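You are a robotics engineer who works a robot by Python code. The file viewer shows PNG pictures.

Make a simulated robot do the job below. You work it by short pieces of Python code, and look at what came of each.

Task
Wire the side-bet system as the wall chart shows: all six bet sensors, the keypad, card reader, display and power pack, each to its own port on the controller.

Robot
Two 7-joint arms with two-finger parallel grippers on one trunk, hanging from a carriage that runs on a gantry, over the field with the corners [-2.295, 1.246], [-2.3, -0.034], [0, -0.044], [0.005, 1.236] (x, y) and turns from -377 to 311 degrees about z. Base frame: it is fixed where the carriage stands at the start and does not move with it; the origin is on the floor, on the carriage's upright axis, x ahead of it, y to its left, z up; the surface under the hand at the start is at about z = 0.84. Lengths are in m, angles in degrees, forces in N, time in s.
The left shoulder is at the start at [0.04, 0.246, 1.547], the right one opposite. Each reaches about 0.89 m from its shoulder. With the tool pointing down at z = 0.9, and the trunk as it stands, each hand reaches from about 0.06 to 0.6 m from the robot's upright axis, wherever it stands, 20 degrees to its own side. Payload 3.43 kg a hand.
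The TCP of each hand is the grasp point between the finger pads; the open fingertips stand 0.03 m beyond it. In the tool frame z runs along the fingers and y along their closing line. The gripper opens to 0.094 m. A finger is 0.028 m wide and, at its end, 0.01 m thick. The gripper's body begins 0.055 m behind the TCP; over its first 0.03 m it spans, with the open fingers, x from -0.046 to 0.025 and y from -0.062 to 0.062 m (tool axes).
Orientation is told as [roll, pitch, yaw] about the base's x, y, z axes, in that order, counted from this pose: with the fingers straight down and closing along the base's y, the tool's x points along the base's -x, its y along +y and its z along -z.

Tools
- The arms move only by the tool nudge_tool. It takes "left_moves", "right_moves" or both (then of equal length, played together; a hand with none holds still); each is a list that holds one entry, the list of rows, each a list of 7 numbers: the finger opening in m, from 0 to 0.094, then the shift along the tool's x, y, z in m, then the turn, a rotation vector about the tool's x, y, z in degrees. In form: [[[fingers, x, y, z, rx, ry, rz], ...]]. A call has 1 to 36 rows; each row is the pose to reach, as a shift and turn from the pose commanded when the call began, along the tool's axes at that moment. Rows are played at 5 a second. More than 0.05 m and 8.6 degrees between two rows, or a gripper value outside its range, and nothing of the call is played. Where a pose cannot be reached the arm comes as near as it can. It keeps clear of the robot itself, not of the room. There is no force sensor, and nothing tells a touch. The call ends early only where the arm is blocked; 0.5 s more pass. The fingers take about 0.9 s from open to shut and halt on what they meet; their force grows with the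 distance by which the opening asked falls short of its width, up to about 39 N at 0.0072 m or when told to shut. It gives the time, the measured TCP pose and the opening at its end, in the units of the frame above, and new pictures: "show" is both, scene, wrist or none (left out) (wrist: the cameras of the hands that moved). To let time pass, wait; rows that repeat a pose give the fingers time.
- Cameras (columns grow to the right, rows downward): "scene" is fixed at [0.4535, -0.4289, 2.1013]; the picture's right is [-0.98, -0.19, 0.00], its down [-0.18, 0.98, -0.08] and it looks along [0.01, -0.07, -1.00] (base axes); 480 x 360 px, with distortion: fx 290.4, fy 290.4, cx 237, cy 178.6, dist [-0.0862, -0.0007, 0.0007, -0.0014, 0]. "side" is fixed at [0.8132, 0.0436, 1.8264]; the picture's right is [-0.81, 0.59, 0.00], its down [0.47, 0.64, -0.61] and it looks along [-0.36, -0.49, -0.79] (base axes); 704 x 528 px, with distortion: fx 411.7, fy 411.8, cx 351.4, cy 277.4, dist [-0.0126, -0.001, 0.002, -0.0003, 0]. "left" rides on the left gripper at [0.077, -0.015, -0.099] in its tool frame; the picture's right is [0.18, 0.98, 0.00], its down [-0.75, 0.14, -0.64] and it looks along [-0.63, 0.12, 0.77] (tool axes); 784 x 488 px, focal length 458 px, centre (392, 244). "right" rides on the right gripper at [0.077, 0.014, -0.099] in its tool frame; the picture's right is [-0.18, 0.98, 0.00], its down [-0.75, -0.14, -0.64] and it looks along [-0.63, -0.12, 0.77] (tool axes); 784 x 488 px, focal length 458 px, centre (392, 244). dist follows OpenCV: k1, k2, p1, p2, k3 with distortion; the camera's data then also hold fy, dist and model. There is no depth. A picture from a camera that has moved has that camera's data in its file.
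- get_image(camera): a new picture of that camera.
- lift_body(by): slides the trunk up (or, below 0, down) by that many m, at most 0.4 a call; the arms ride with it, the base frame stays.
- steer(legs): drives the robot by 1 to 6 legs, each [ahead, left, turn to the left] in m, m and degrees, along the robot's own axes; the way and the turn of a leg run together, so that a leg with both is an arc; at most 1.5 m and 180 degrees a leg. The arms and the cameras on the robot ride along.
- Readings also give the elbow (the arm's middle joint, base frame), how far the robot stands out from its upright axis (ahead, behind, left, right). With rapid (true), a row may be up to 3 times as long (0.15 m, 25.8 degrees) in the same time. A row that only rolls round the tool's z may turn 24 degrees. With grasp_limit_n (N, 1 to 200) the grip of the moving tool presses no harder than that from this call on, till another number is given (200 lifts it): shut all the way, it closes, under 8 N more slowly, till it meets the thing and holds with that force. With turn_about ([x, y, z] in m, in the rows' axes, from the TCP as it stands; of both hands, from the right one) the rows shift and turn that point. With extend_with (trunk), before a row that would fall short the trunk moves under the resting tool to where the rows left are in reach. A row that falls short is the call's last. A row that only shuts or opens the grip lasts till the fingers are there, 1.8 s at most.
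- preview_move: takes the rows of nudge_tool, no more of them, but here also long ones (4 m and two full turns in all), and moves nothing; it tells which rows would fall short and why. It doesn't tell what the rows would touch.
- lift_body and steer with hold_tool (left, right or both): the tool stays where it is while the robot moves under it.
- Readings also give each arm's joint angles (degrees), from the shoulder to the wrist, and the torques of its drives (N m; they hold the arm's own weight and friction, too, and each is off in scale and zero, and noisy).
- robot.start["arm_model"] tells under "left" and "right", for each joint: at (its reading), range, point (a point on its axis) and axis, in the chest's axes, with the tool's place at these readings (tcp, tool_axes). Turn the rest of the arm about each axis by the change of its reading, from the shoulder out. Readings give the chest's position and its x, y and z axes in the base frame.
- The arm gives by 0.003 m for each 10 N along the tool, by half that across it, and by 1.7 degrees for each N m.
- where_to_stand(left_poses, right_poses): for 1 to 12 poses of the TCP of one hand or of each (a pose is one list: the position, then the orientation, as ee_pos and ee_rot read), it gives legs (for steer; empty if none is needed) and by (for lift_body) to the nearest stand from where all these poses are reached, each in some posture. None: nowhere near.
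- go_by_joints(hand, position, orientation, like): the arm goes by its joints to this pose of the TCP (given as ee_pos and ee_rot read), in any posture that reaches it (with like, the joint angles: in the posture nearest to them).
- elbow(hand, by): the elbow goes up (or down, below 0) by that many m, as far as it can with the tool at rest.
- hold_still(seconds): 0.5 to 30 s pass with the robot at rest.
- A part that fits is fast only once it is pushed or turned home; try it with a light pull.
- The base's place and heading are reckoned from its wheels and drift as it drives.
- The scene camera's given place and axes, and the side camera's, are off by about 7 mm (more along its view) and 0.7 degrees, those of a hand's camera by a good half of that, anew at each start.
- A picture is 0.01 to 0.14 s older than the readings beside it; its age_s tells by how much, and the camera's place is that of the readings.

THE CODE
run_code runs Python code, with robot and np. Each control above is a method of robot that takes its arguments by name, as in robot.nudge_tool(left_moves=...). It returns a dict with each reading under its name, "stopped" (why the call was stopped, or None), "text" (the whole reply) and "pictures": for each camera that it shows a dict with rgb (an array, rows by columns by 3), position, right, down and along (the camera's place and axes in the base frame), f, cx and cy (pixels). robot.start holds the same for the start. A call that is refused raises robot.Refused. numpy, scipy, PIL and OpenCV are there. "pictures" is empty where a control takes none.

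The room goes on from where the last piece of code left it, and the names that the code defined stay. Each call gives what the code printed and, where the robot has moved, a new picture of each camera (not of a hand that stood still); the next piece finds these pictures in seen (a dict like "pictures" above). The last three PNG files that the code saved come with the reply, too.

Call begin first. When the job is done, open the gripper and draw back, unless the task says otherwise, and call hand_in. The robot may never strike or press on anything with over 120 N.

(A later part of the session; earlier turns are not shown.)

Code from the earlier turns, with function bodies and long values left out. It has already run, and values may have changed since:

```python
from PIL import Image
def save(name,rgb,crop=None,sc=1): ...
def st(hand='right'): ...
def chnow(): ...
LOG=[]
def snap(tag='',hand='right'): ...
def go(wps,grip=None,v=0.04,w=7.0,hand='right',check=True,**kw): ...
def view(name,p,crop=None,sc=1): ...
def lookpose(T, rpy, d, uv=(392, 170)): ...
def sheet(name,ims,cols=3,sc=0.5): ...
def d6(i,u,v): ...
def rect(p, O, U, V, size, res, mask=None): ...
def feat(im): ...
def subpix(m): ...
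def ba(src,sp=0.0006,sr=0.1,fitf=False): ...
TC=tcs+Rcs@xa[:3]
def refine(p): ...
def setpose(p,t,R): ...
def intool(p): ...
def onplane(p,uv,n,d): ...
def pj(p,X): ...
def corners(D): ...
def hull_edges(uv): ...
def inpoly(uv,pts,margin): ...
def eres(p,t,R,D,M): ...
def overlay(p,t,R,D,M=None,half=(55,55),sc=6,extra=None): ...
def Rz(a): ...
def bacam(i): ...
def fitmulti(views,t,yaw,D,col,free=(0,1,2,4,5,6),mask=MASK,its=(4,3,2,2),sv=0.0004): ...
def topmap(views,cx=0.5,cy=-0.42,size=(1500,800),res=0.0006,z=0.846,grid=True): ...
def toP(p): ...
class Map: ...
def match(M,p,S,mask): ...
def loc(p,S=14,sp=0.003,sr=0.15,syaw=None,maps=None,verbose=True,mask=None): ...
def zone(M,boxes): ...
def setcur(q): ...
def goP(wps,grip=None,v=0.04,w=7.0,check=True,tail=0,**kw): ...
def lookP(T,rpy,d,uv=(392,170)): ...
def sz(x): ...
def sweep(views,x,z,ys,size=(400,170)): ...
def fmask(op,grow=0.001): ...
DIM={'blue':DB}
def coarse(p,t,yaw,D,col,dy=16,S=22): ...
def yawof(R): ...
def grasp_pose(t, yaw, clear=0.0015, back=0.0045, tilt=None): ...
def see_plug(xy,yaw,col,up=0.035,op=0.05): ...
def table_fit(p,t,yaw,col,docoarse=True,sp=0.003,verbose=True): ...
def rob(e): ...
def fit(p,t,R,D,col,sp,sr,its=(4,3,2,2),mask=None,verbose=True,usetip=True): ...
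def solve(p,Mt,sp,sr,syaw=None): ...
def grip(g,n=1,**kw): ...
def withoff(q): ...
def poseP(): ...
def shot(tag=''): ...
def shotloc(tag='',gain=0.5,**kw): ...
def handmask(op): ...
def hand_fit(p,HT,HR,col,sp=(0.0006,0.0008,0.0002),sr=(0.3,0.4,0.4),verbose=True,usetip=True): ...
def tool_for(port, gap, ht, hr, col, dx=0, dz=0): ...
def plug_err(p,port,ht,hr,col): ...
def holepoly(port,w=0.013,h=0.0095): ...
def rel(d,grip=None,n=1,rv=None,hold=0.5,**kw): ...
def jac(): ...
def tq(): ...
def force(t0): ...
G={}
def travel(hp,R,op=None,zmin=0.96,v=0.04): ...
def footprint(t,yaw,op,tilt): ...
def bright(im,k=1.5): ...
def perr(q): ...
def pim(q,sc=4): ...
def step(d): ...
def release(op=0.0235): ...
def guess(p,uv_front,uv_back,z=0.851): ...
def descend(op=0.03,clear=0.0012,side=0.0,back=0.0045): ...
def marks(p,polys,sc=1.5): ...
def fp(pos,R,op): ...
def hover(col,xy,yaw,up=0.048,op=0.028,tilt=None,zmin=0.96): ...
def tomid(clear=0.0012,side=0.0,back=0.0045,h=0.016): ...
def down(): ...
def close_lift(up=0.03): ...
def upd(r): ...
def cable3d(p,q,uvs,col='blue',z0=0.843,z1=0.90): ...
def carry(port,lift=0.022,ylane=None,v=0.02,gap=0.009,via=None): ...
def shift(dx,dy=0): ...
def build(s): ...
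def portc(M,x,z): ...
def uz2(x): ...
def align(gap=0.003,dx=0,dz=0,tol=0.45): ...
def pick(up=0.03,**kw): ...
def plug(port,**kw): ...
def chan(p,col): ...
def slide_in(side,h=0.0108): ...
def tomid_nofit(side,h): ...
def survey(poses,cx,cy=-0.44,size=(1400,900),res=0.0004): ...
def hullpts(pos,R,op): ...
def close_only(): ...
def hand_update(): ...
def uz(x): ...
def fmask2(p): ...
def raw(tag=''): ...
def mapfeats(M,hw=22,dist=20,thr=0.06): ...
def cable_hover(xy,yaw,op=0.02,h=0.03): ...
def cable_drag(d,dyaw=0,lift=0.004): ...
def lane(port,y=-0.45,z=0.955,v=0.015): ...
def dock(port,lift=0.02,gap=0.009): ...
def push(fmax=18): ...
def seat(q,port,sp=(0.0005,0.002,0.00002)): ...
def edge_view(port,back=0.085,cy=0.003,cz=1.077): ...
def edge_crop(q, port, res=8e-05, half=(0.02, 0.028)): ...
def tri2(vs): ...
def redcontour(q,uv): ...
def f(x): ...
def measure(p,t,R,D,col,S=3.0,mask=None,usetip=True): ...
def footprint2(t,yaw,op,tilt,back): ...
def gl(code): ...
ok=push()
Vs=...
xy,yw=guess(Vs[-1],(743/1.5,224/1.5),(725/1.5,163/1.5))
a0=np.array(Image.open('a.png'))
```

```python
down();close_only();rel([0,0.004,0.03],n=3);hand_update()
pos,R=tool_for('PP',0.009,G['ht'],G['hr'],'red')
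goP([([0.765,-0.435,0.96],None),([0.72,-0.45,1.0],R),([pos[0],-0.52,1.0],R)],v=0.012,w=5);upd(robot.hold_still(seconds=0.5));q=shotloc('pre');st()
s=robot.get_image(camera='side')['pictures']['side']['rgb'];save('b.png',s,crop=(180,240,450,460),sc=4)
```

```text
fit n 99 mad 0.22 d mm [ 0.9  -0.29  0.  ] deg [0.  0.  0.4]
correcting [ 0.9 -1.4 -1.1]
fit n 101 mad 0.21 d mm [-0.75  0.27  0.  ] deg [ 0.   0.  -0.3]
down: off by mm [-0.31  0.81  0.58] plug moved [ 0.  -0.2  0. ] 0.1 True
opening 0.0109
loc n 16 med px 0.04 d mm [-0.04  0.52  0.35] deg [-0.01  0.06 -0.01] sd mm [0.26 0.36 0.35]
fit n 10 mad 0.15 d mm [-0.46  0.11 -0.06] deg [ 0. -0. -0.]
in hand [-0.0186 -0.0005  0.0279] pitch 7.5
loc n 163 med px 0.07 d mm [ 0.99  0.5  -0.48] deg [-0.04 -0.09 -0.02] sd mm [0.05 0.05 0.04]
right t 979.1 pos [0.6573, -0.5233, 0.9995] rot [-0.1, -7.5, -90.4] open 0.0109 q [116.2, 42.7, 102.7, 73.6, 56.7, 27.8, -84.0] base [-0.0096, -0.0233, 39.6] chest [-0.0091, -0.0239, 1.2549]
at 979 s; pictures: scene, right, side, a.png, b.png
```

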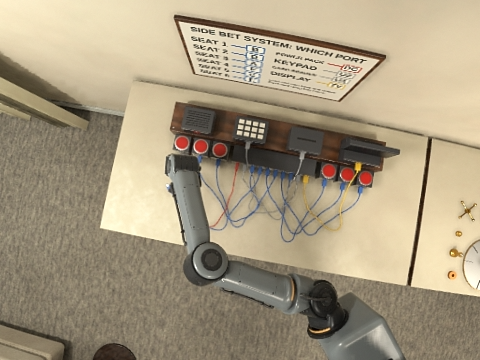

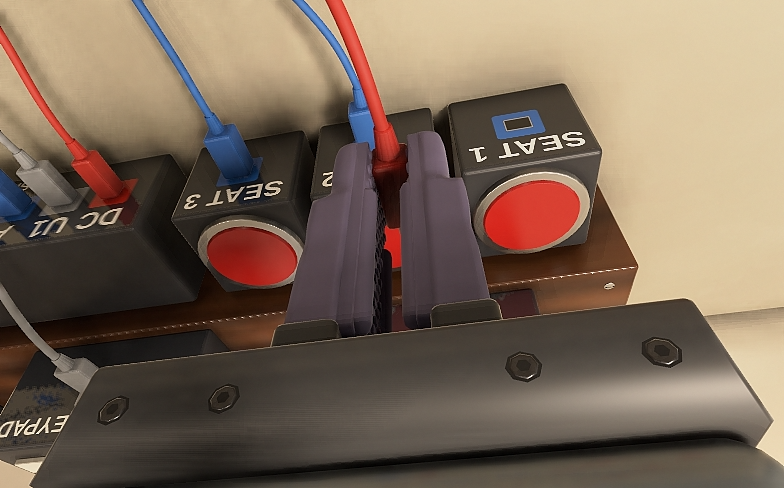

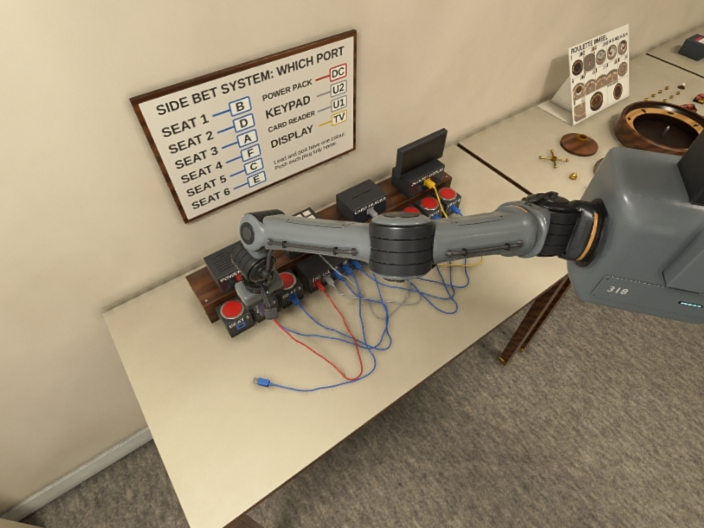

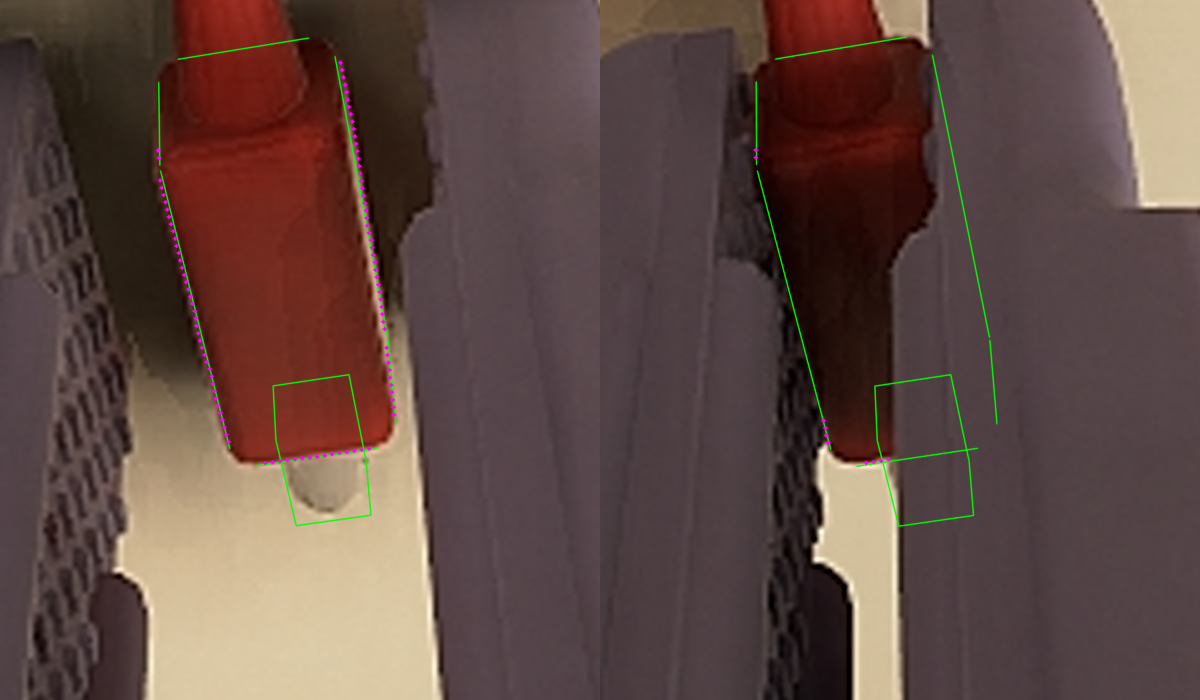

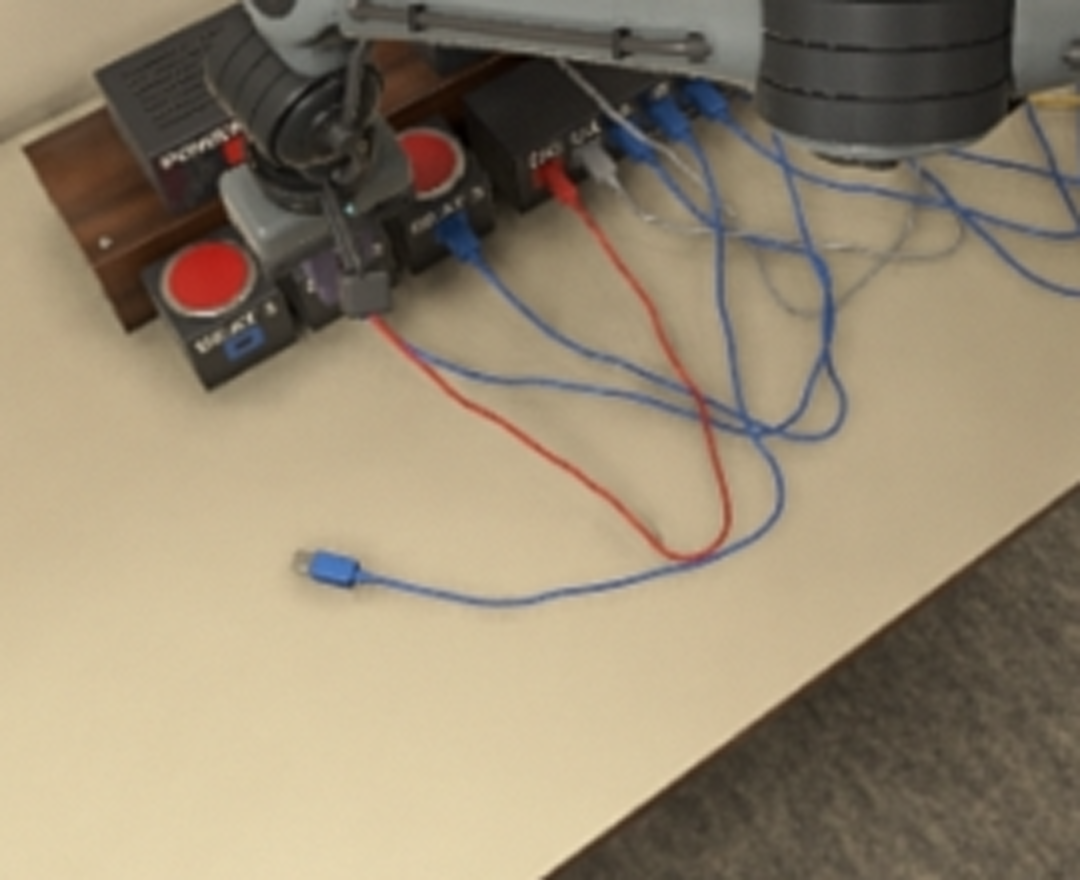

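```python
carry('PP',lift=0.004,v=0.015);align(dz=-0.0004)
e=G['e']
if max(abs(e[0]),abs(e[2]+0.4))>0.8: align(dz=-0.0004)
ok=push();print(ok);st()
```

```text
loc n 73 med px 0.11 d mm [-0.34 -0.37  0.2 ] deg [-0.22 -0.15  0.17] sd mm [0.04 0.07 0.03]
over [-1.5 22.7 10.7]
loc n 23 med px 0.04 d mm [ 0.04  0.07 -0.39] deg [ 0.01 -0.1  -0.08] sd mm [0.1  0.15 0.13]
align [3.39 8.53 1.15] [0.3  0.12 0.39] True
align [-0.42  2.7  -0.15] [0.3  0.08 0.46] True
fit: few edges 9
cmd [-0.1 -0.3 -0.3] seen [ 0.2   0.25 -0.07] [0.32 0.13 0.49] F [ 0.3 -0.1 -0.5] 
cmd [-0.1 -3.3 -0.3] seen [ 0.2  -2.3  -0.13] [0.62 0.12 0.49] F [ 0.1 -3.2 -0.9] 
cmd [-0.1 -6.3 -0.3] seen [ 0.19 -3.6  -0.09] [0.89 0.01 0.58] F [-0.8 -5.2  1.4] 
cmd [-0.1 -9.3 -0.3] seen [ 0.21 -4.82 -0.15] [0.96 0.14 0.54] F [ 0.6 -8.1 -1.2] 
cmd [ -0.1 -12.3  -0.3] seen [ 0.24 -8.53 -0.21] [ 0.9  -0.01  0.61] F [-0.6 -7.  -0. ] 
cmd [ -0.1 -15.3  -0.3] seen [ 0.26 -9.25 -0.23] [0.97 0.19 0.54] F [  1.3 -11.2  -1.6] 
cmd [ -0.1 -18.3  -0.3] seen [ 0.28 -9.25 -0.26] [1.3  0.15 0.58] F [  2.8 -16.4  -2.4] 
True
right t 992.3 pos [0.6568, -0.6426, 0.9868] rot [-0.1, -6.0, -89.8] open 0.0109 q [124.3, 70.5, 105.0, 38.1, 57.2, 44.8, -83.3] base [-0.0096, -0.0232, 39.7] chest [-0.0096, -0.0219, 1.2554]
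at 992 s; pictures: scene, right, left, side, b.png
```

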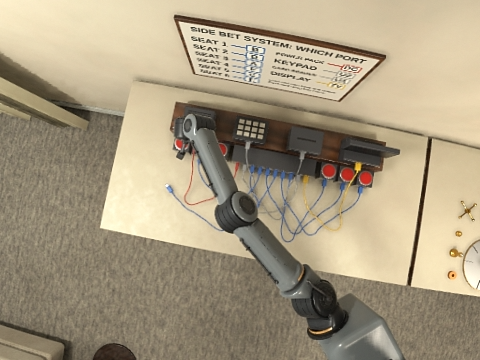

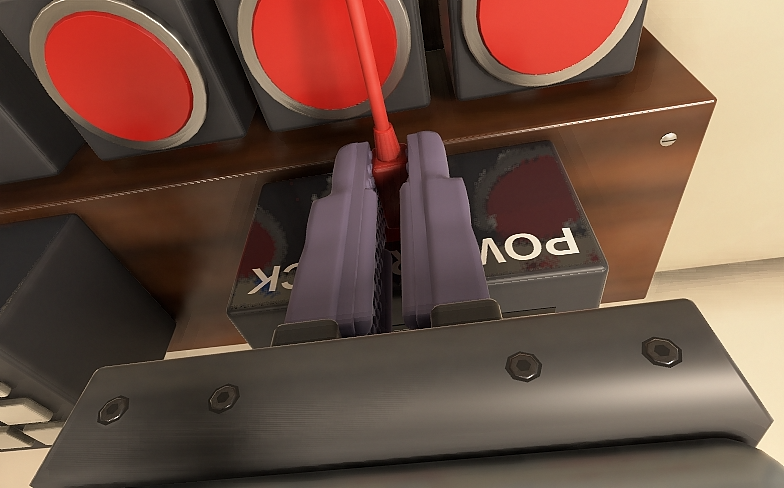

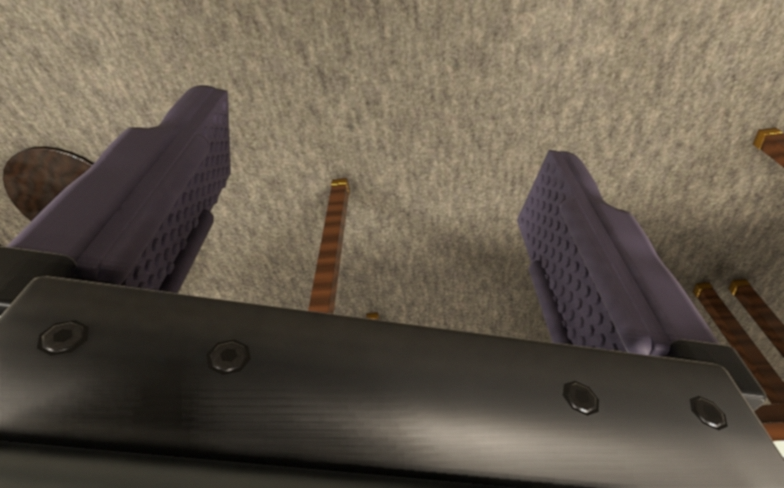

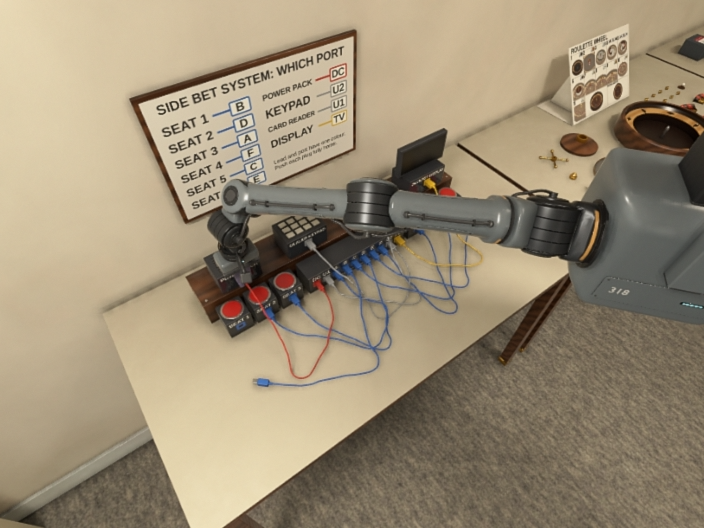

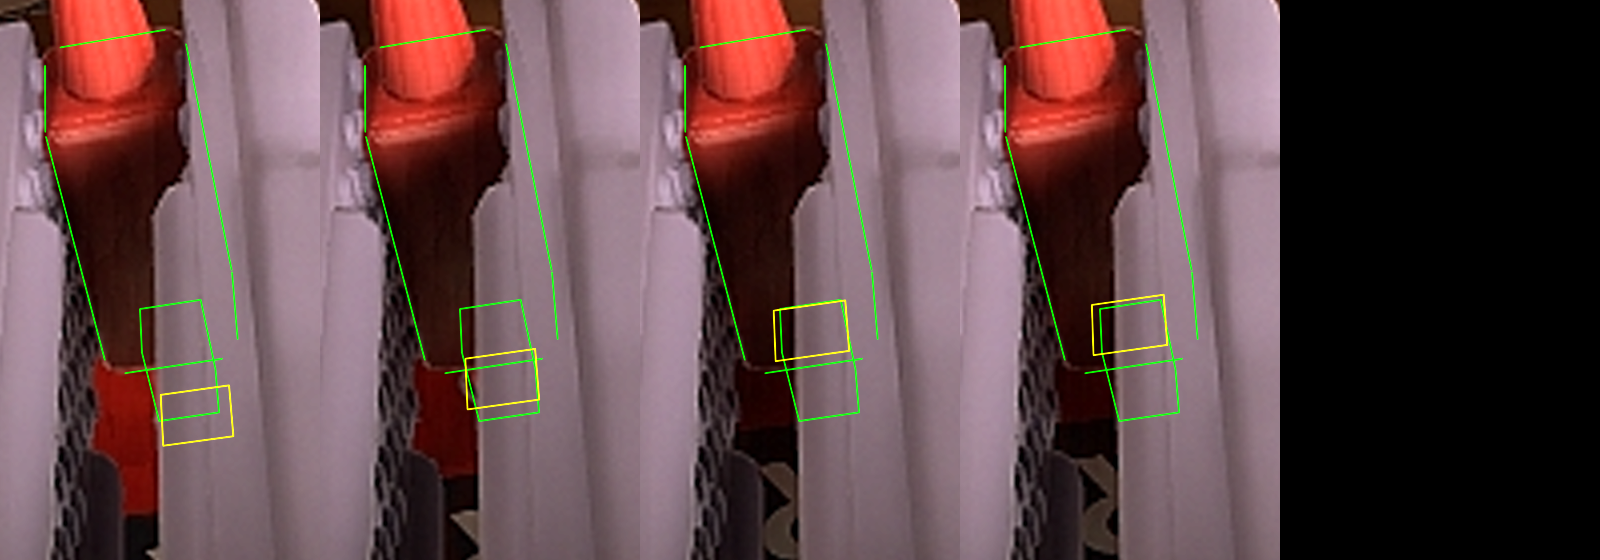

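```python
print(release(op=0.022))
goP([([0.665,-0.60,1.05],None),([0.70,-0.48,1.05],[0,-5,-75])],grip=0.03)
Vs=survey([([0.66,-0.40,1.08],[0,8,-90]),([0.73,-0.40,0.97],[0,0,-60])],cx=0.62,cy=-0.42,size=(1400,950));save('b.png',Vs[-1]['rgb'],sc=1.5);st()
```

```text
cmd [-0.1 -7.  -0.3] seen [ 0.19 -9.23 -0.15] [ 0.22 -0.08  0.33] F [-3.9  2.6  2.2] 
cmd [-0.1 -9.  -0.3] seen [ 0.2  -9.23 -0.17] [0.45 0.14 0.24] F [-1.3 -2.1  0.4] 
loc n 61 med px 0.05 d mm [-0.87 -1.1  -0.16] deg [-0.   -0.05 -0.1 ] sd mm [0.04 0.09 0.07]
True
right t 1003.5 pos [0.7339, -0.4029, 0.9685] rot [0.2, 0.3, -60.6] open 0.0936 q [109.2, 40.6, 115.5, 61.0, 62.5, 30.5, -95.5] base [-0.0053, -0.022, 39.5] chest [-0.0097, -0.0246, 1.2574]
at 1004 s; pictures: scene, right, left, side, c.png, a.png, b.png
```

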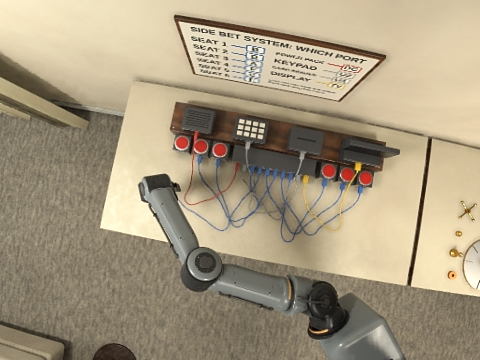

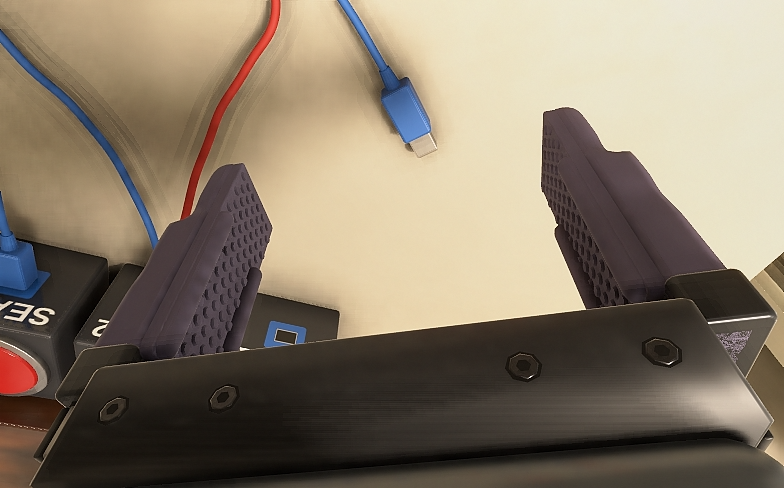

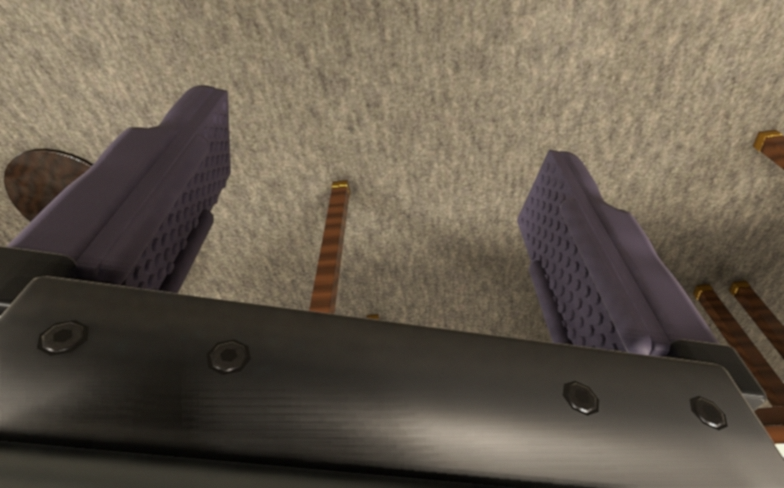

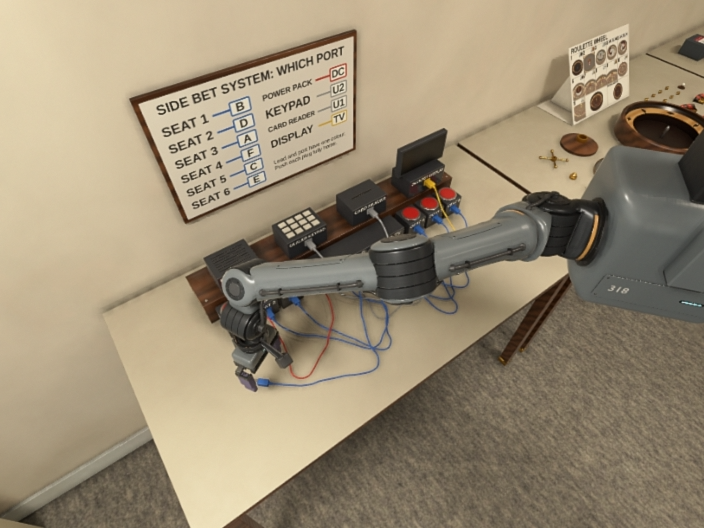

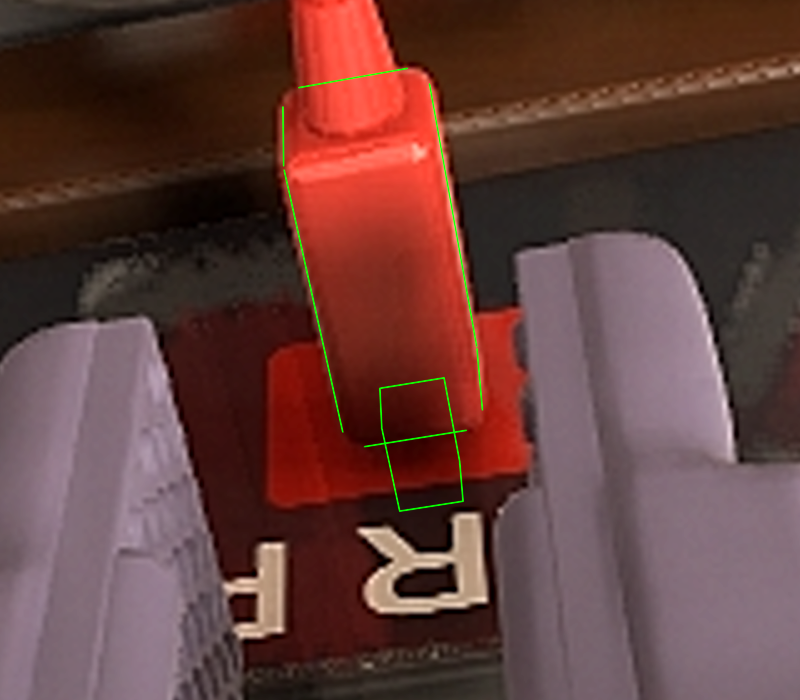

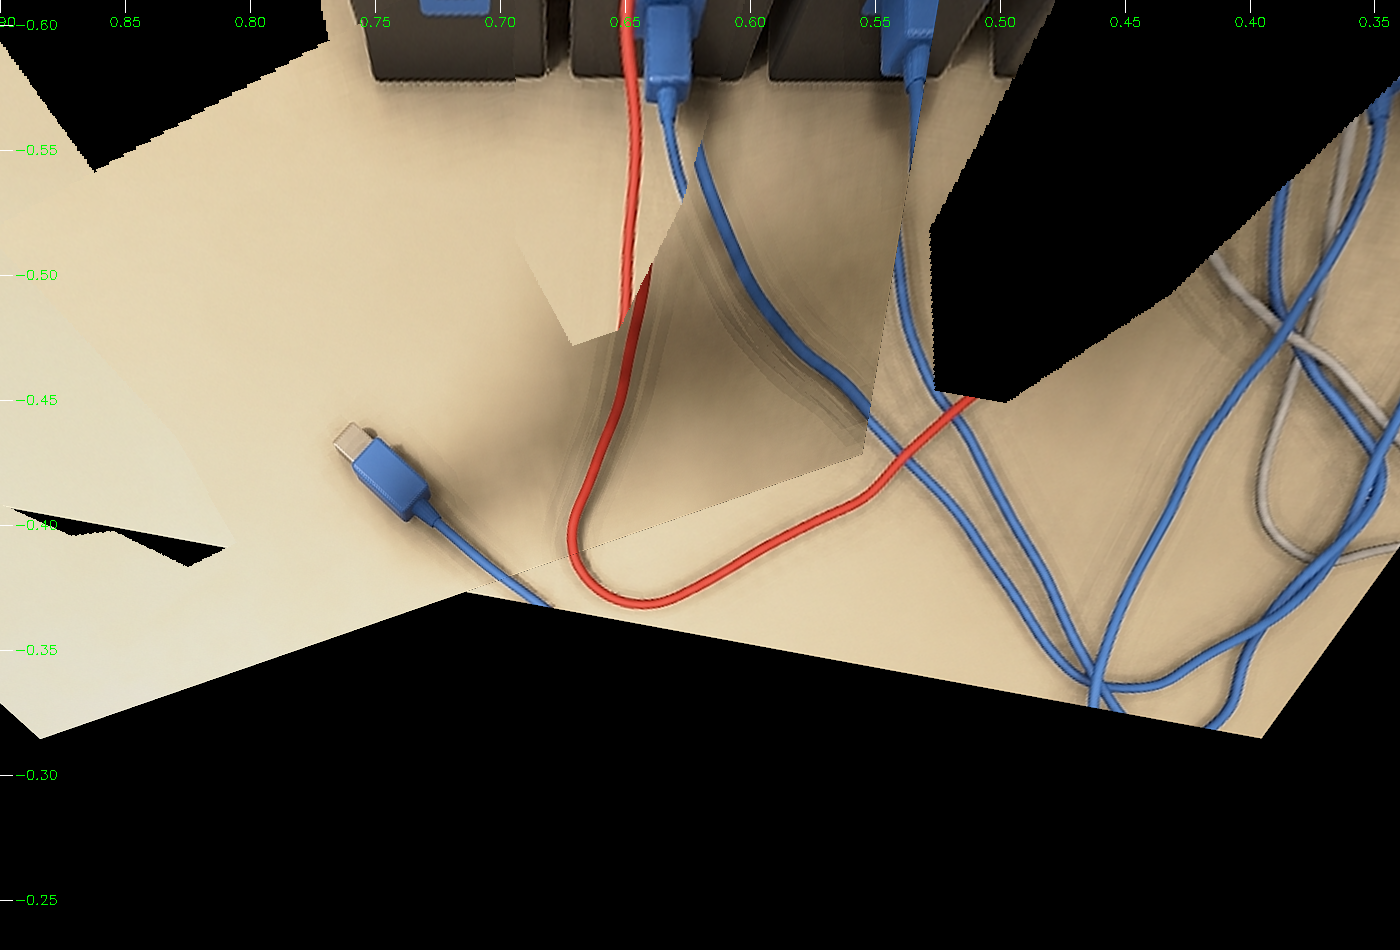

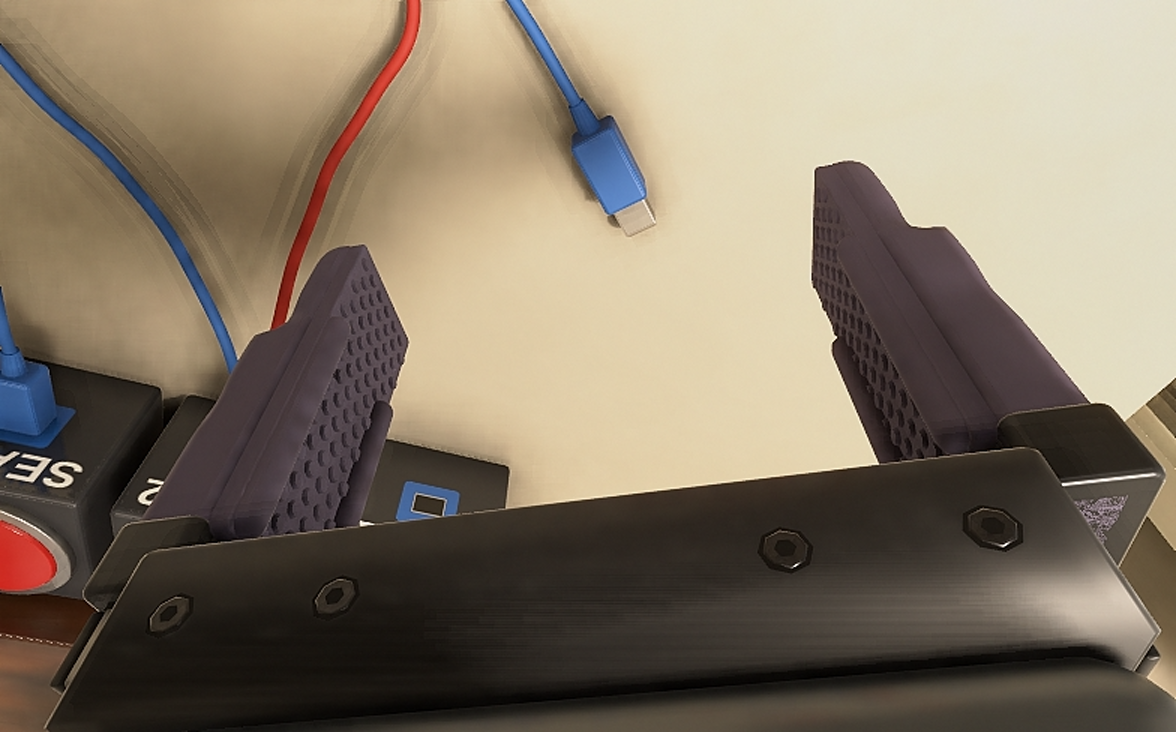

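```python
xy,yw=guess(Vs[-1],(627/1.5,205/1.5),(595/1.5,135/1.5));print(xy,yw)
hover('blue',xy,yw,op=0.028,zmin=0.95,up=0.04)
a0=np.array(Image.open('a.png'))
tomid()
Image.fromarray(a0).save('b.png');st()
```

```text
[ 0.7532 -0.4271] -46.35557136010075
loc n 16 med px 0.03 d mm [-0.02 -0.    0.68] deg [-0.01  0.04  0.02] sd mm [0.34 0.2  0.35]
fit n 146 mad 0.09 d mm [ 0.2  -0.38  0.  ] deg [ 0.  -0.  -0.9]
plug [ 0.7524 -0.4257  0.849 ] -43.2
fit n 146 mad 0.26 d mm [ 1.28  0.98 -0.  ] deg [-0.  -0.   0.2]
plug moved [ 1.6 -0.2 -0. ] 0.2
right t 1006.9 pos [0.7396, -0.4124, 0.8881] rot [0.3, -10.0, -43.5] open 0.0277 q [93.5, 34.7, 116.9, 64.7, 55.0, 10.9, -111.1] base [-0.0053, -0.022, 39.5] chest [-0.0097, -0.0246, 1.2574]
at 1007 s; pictures: scene, right, side, a.png, b.png
```

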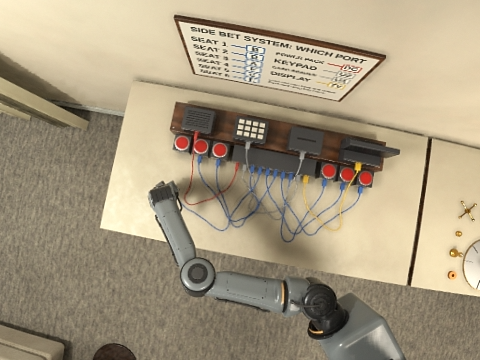

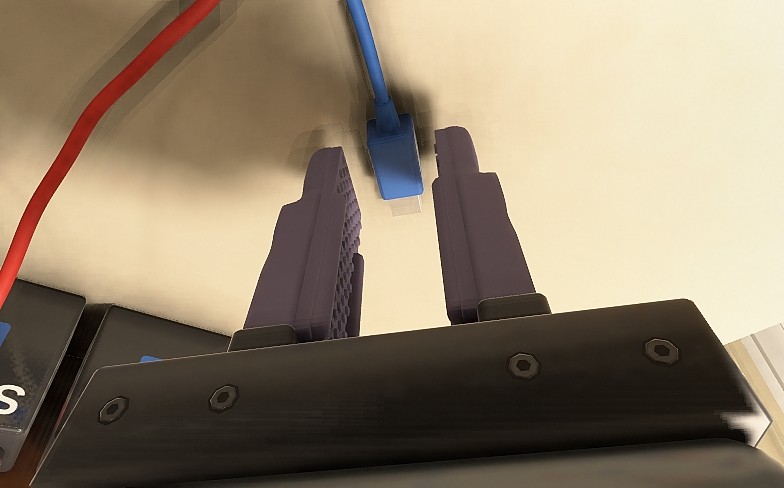

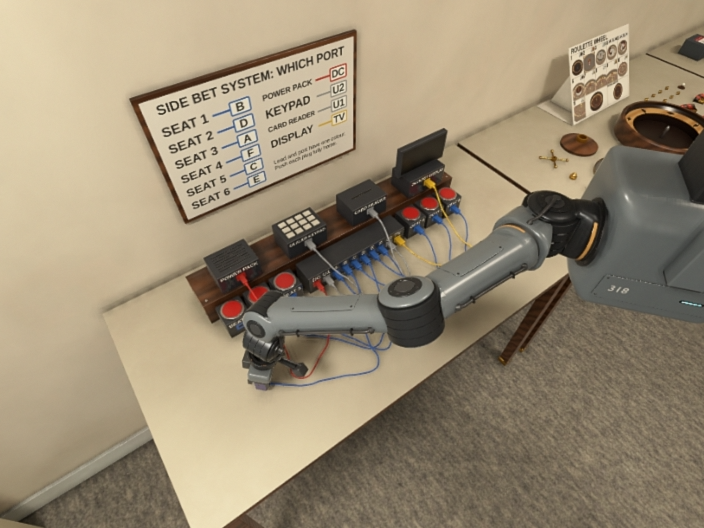

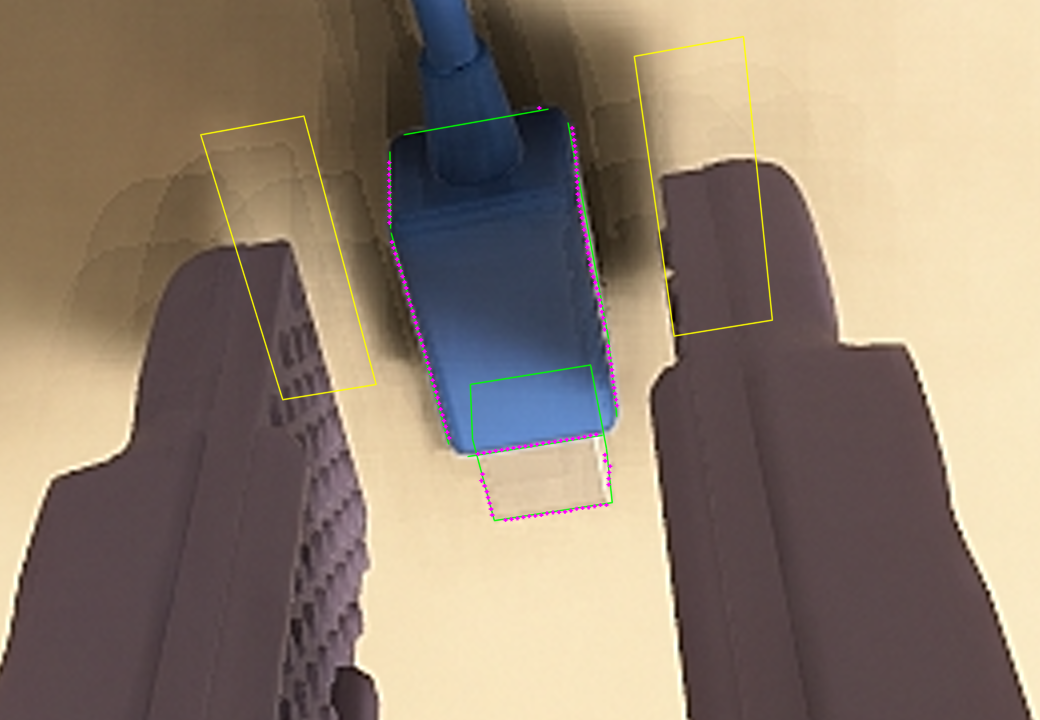

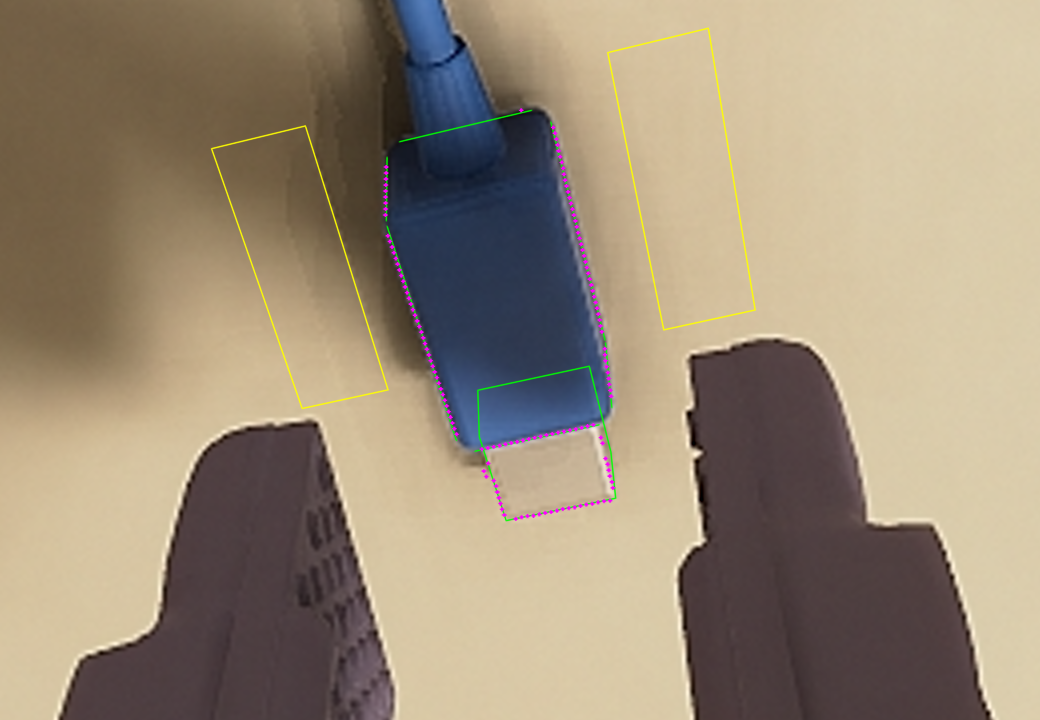

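```python
down();close_only();rel([0,0.003,0.03],n=3);hand_update()
pos,R=tool_for('S1',0.025,G['ht'],G['hr'],'blue')
goP([([0.735,-0.45,0.925],[0,-10,-70]),([0.722,-0.49,0.92],R),(pos+[0,0,0.012],R)],v=0.01,w=5);upd(robot.hold_still(seconds=0.5));q=shotloc('pre');st()
s=robot.get_image(camera='side')['pictures']['side']['rgb'];save('b.png',s,crop=(180,230,450,450),sc=4)
```

```text
fit n 153 mad 0.25 d mm [ 1.04 -0.48 -0.  ] deg [-0.  -0.   0.1]
correcting [ 1.1 -0.4 -1.3]
fit n 152 mad 0.30 d mm [ 0.43 -0.5  -0.  ] deg [-0. -0.  0.]
down: off by mm [-1.32  0.89  1.67] plug moved [ 0.4 -1.7  0. ] 0.1 False
Traceback (most recent call last):
  File "code145", line 1, in <module>
    down();close_only();rel([0,0.003,0.03],n=3);hand_update()
    ~~~~^^
  File "code46", line 24, in down
    if off[2]>0.0014: save('a.png',G['im0']);raise RuntimeError('hand stays high')
                                             ^^^^^^^^^^^^^^^^^^^^^^^^^^^^^^^^^^^^^
RuntimeError: hand stays high
at 1009 s; pictures: scene, right, side, a.png
```

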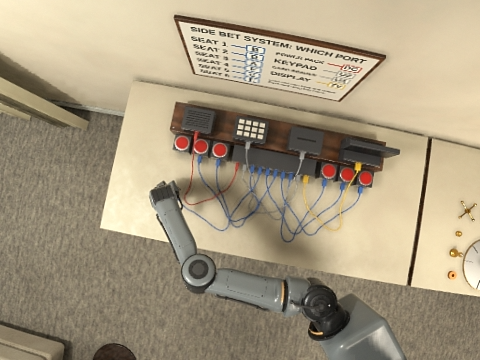

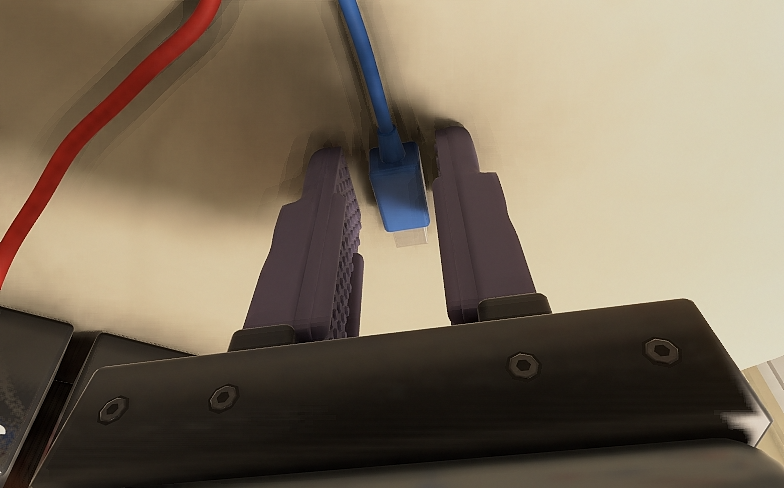

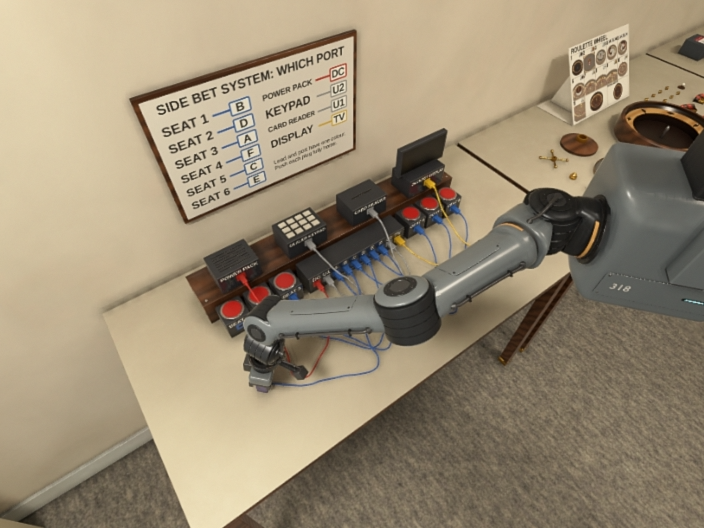

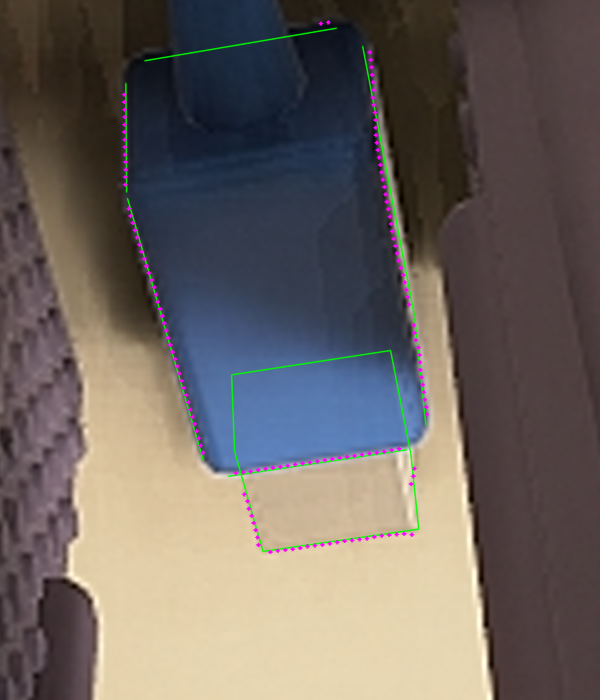

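```python
def freefit(p,ht,hr,col='blue'):
    t,R_,M=fit(intool(p),ht,hr,DIM[col],col,[0.004,0.004,0.004],[0.3,0.3,2],its=(4,3,2,2),mask=fmask(p['open']),verbose=False);return t.round(4),len(M)
print('now',G['ht'].round(4),freefit(G['pd'],G['ht'],G['hr']))
hr0=G['hr']
for i,p in enumerate(LOG):
    if p['tag']=='down' and i>len(LOG)-330 and abs(p['open']-0.027)<0.0025:
        qq=refine(p);print(i,p['tcp'].round(3),freefit(qq,np.array([-0.018,0,0.0272]),hr0))
```

```text
now [-0.0195  0.0004  0.029 ] (array([-0.0197,  0.0004,  0.0293]), 153)
244 [ 0.118 -0.49   0.872] (array([-0.0196,  0.0011,  0.0287]), 153)
245 [ 0.119 -0.492  0.872] (array([-0.0192,  0.0005,  0.0278]), 153)
264 [ 0.021 -0.429  0.874] (array([-0.0211, -0.0019,  0.0338]), 148)
265 [ 0.02  -0.427  0.872] (array([-0.0231, -0.0011,  0.0329]), 150)
290 [ 0.077 -0.503  0.873] (array([-0.0201,  0.0011,  0.0293]), 156)
291 [ 0.079 -0.503  0.873] (array([-0.022 , -0.0014,  0.0314]), 150)
311 [ 0.163 -0.491  0.872] (array([-0.0185,  0.    ,  0.0283]), 153)
352 [-0.022 -0.423  0.871] (array([-0.0175,  0.0003,  0.027 ]), 154)
353 [-0.022 -0.421  0.872] (array([-0.0198, -0.0003,  0.0277]), 146)
412 [ 0.573 -0.5    0.873] (array([-0.0208, -0.0004,  0.0311]), 150)
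413 [ 0.573 -0.5    0.872] (array([-0.0209, -0.0007,  0.0305]), 150)
438 [ 0.514 -0.546  0.873] (array([-0.022 ,  0.0004,  0.0313]), 141)
499 [ 0.648 -0.394  0.872] (array([-0.0195, -0.0004,  0.0294]), 157)
543 [ 0.739 -0.414  0.873] (array([-0.0197,  0.0006,  0.0293]), 154)
544 [ 0.739 -0.414  0.873] (array([-0.0193,  0.0004,  0.0289]), 154)
at 1009 s; pictures: none, as the robot has not moved
```

```python
ray=G['ht']-TC;G['ht']=G['ht']-ray*(0.0008/ray[2]);print(G['ht'])
close_only();rel([0,0.003,0.03],n=3);hand_update()
pos,R=tool_for('S1',0.025,G['ht'],G['hr'],'blue')
goP([([0.735,-0.45,0.925],[0,-10,-70]),([0.722,-0.49,0.92],R),(pos+[0,0,0.012],R)],v=0.01,w=5);upd(robot.hold_still(seconds=0.5));q=shotloc('pre');st()
s=robot.get_image(camera='side')['pictures']['side']['rgb'];save('b.png',s,crop=(180,230,450,450),sc=4)
```

```text
[-0.0189  0.0005  0.0282]
opening 0.0147
loc n 4 med px 0.04 d mm [-0.78  0.72 -0.09] deg [ 0.   -0.02 -0.02] sd mm [0.35 0.47 0.38]
fit n 66 mad 0.12 d mm [-0.33  0.03 -0.03] deg [-0.  -0.1 -0. ]
in hand [-0.0185 -0.0006  0.0282] pitch 9.85
loc n 54 med px 0.05 d mm [ 1.78 -0.2  -0.68] deg [ 0.05  0.02 -0.01] sd mm [0.04 0.14 0.14]
right t 1017.5 pos [0.718, -0.5246, 0.9133] rot [0.1, -9.6, -90.2] open 0.0147 q [100.8, 53.5, 124.3, 50.7, 47.0, 33.7, -77.3] base [-0.0053, -0.022, 39.5] chest [-0.0089, -0.0268, 1.2606]
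at 1017 s; pictures: scene, right, side, a.png, b.png
```

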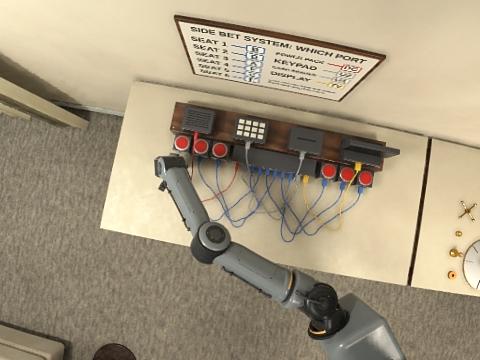

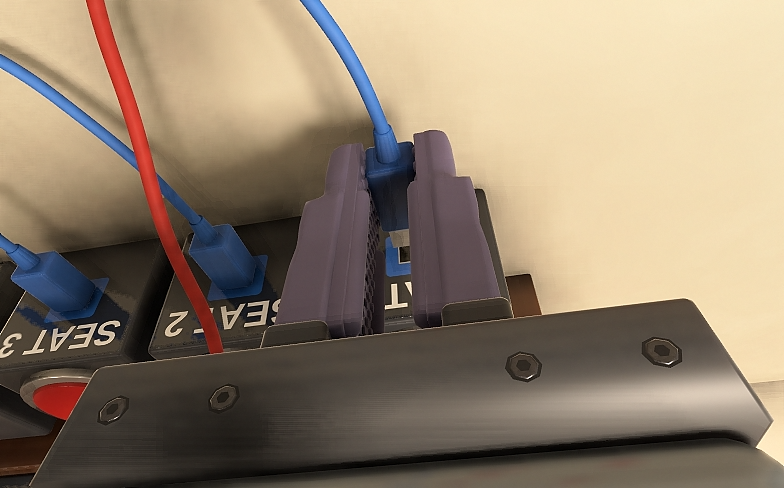

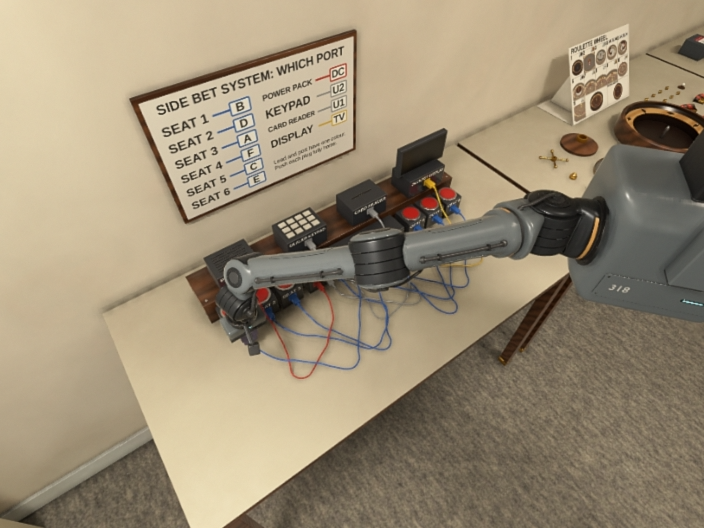

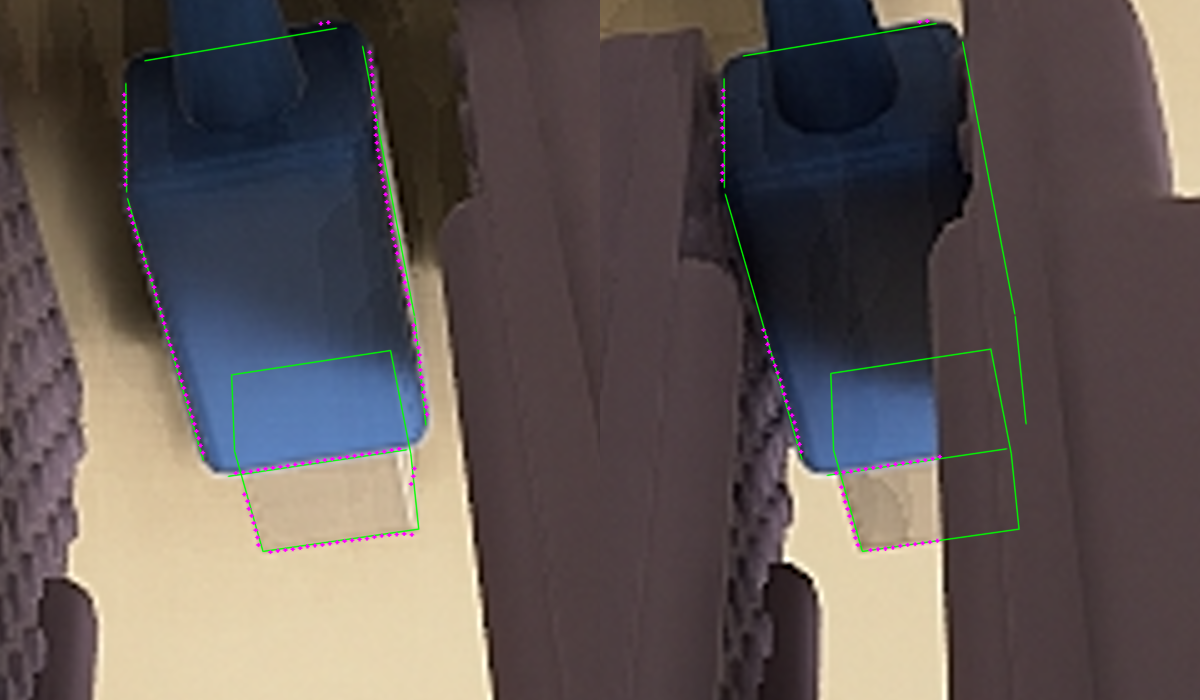

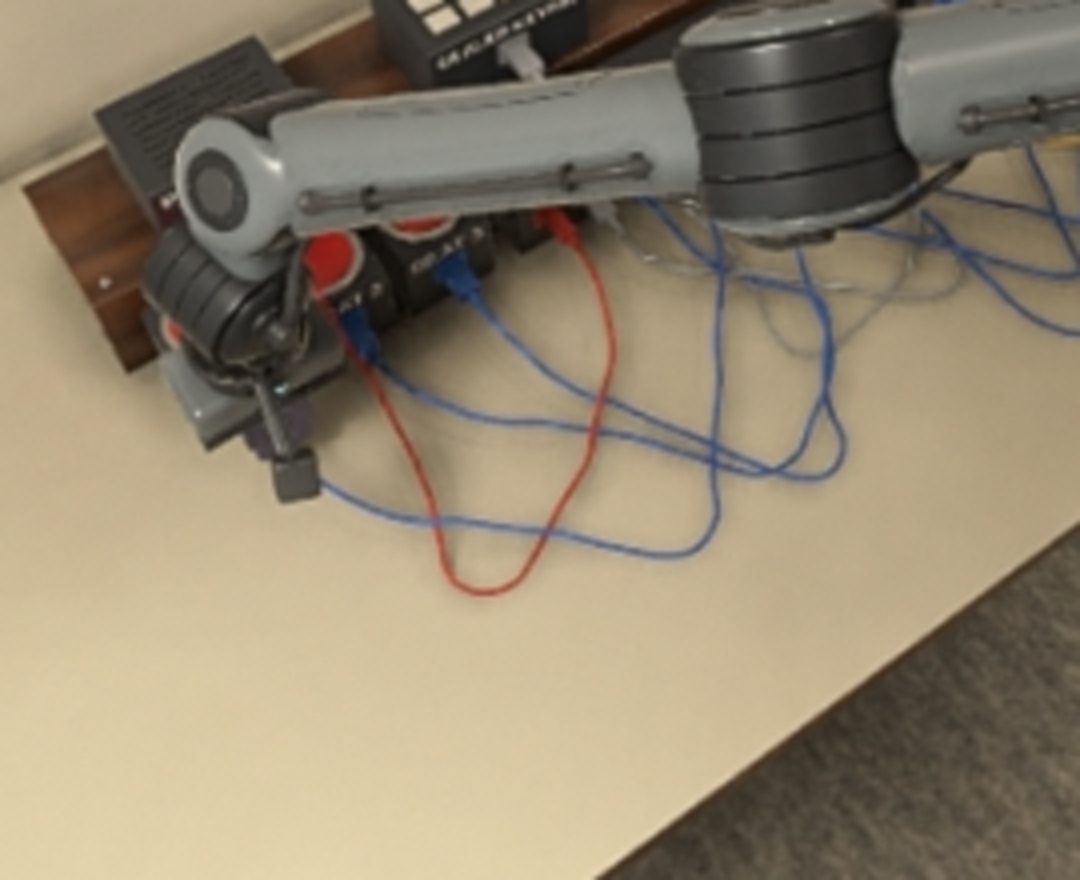

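```python
ok=dock('S1',lift=0.008);st()
```

```text
over [-0.2 16.4  7.9] True
loc n 40 med px 0.05 d mm [0.54 0.03 0.48] deg [-0.01  0.08 -0.01] sd mm [0.1  0.3  0.22]
align [ 0.52 11.01  0.32] [-0.02  0.02  0.05] True
align [-1.03  2.77  0.11] [ 0.03  0.03 -0.43] True
align [0.38 3.63 0.  ] [ 0.03 -0.    0.08] True
fit n 44 mad 0.16 d mm [ 0.09 -0.15  0.02] deg [ 0.  -0.1 -0.2]
cmd [0.1 0.6 0. ] seen [-0.25 -0.33 -0.34] [0.02 0.03 0.04] F [0.1 0.3 0.9] 
cmd [ 0.1 -2.4  0. ] seen [ 0.28 -2.19 -0.5 ] [ 0.22  0.14 -0.03] F [ 2.2 -2.8 -1.6] 
cmd [ 0.1 -5.4  0. ] seen [ 0.32 -4.47 -0.47] [ 0.17  0.21 -0.06] F [ 2.8 -3.1 -2.3] 
cmd [ 0.1 -8.4  0. ] seen [ 0.31 -5.77 -0.44] [0.34 0.1  0.05] F [ 1.6 -4.7 -2. ] 
cmd [  0.1 -11.4   0. ] seen [ 0.54 -7.16 -0.35] [ 0.62  0.39 -0.05] F [ 6.3 -9.7 -4.7] 
cmd [  0.1 -14.4   0. ] seen [ 0.39 -9.31 -0.51] [ 0.43  0.36 -0.05] F [ 5.7 -9.4 -6.4] 
cmd [  0.1 -17.4   0. ] seen [  0.38 -11.89  -0.59] [0.47 0.25 0.05] F [  4.2 -10.4  -6.2] 
cmd [  0.1 -20.4   0. ] seen [  0.47 -11.79  -0.52] [0.84 0.29 0.1 ] F [  5.8 -14.   -6.2] 
home: True
right t 1031.5 pos [0.717, -0.5594, 0.901] rot [-0.2, -8.8, -90.0] open 0.0147 q [94.7, 63.5, 134.8, 36.9, 45.9, 41.2, -78.8] base [-0.0053, -0.0219, 39.6] chest [-0.0092, -0.023, 1.261]
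at 1031 s; pictures: scene, right, side, b.png
```

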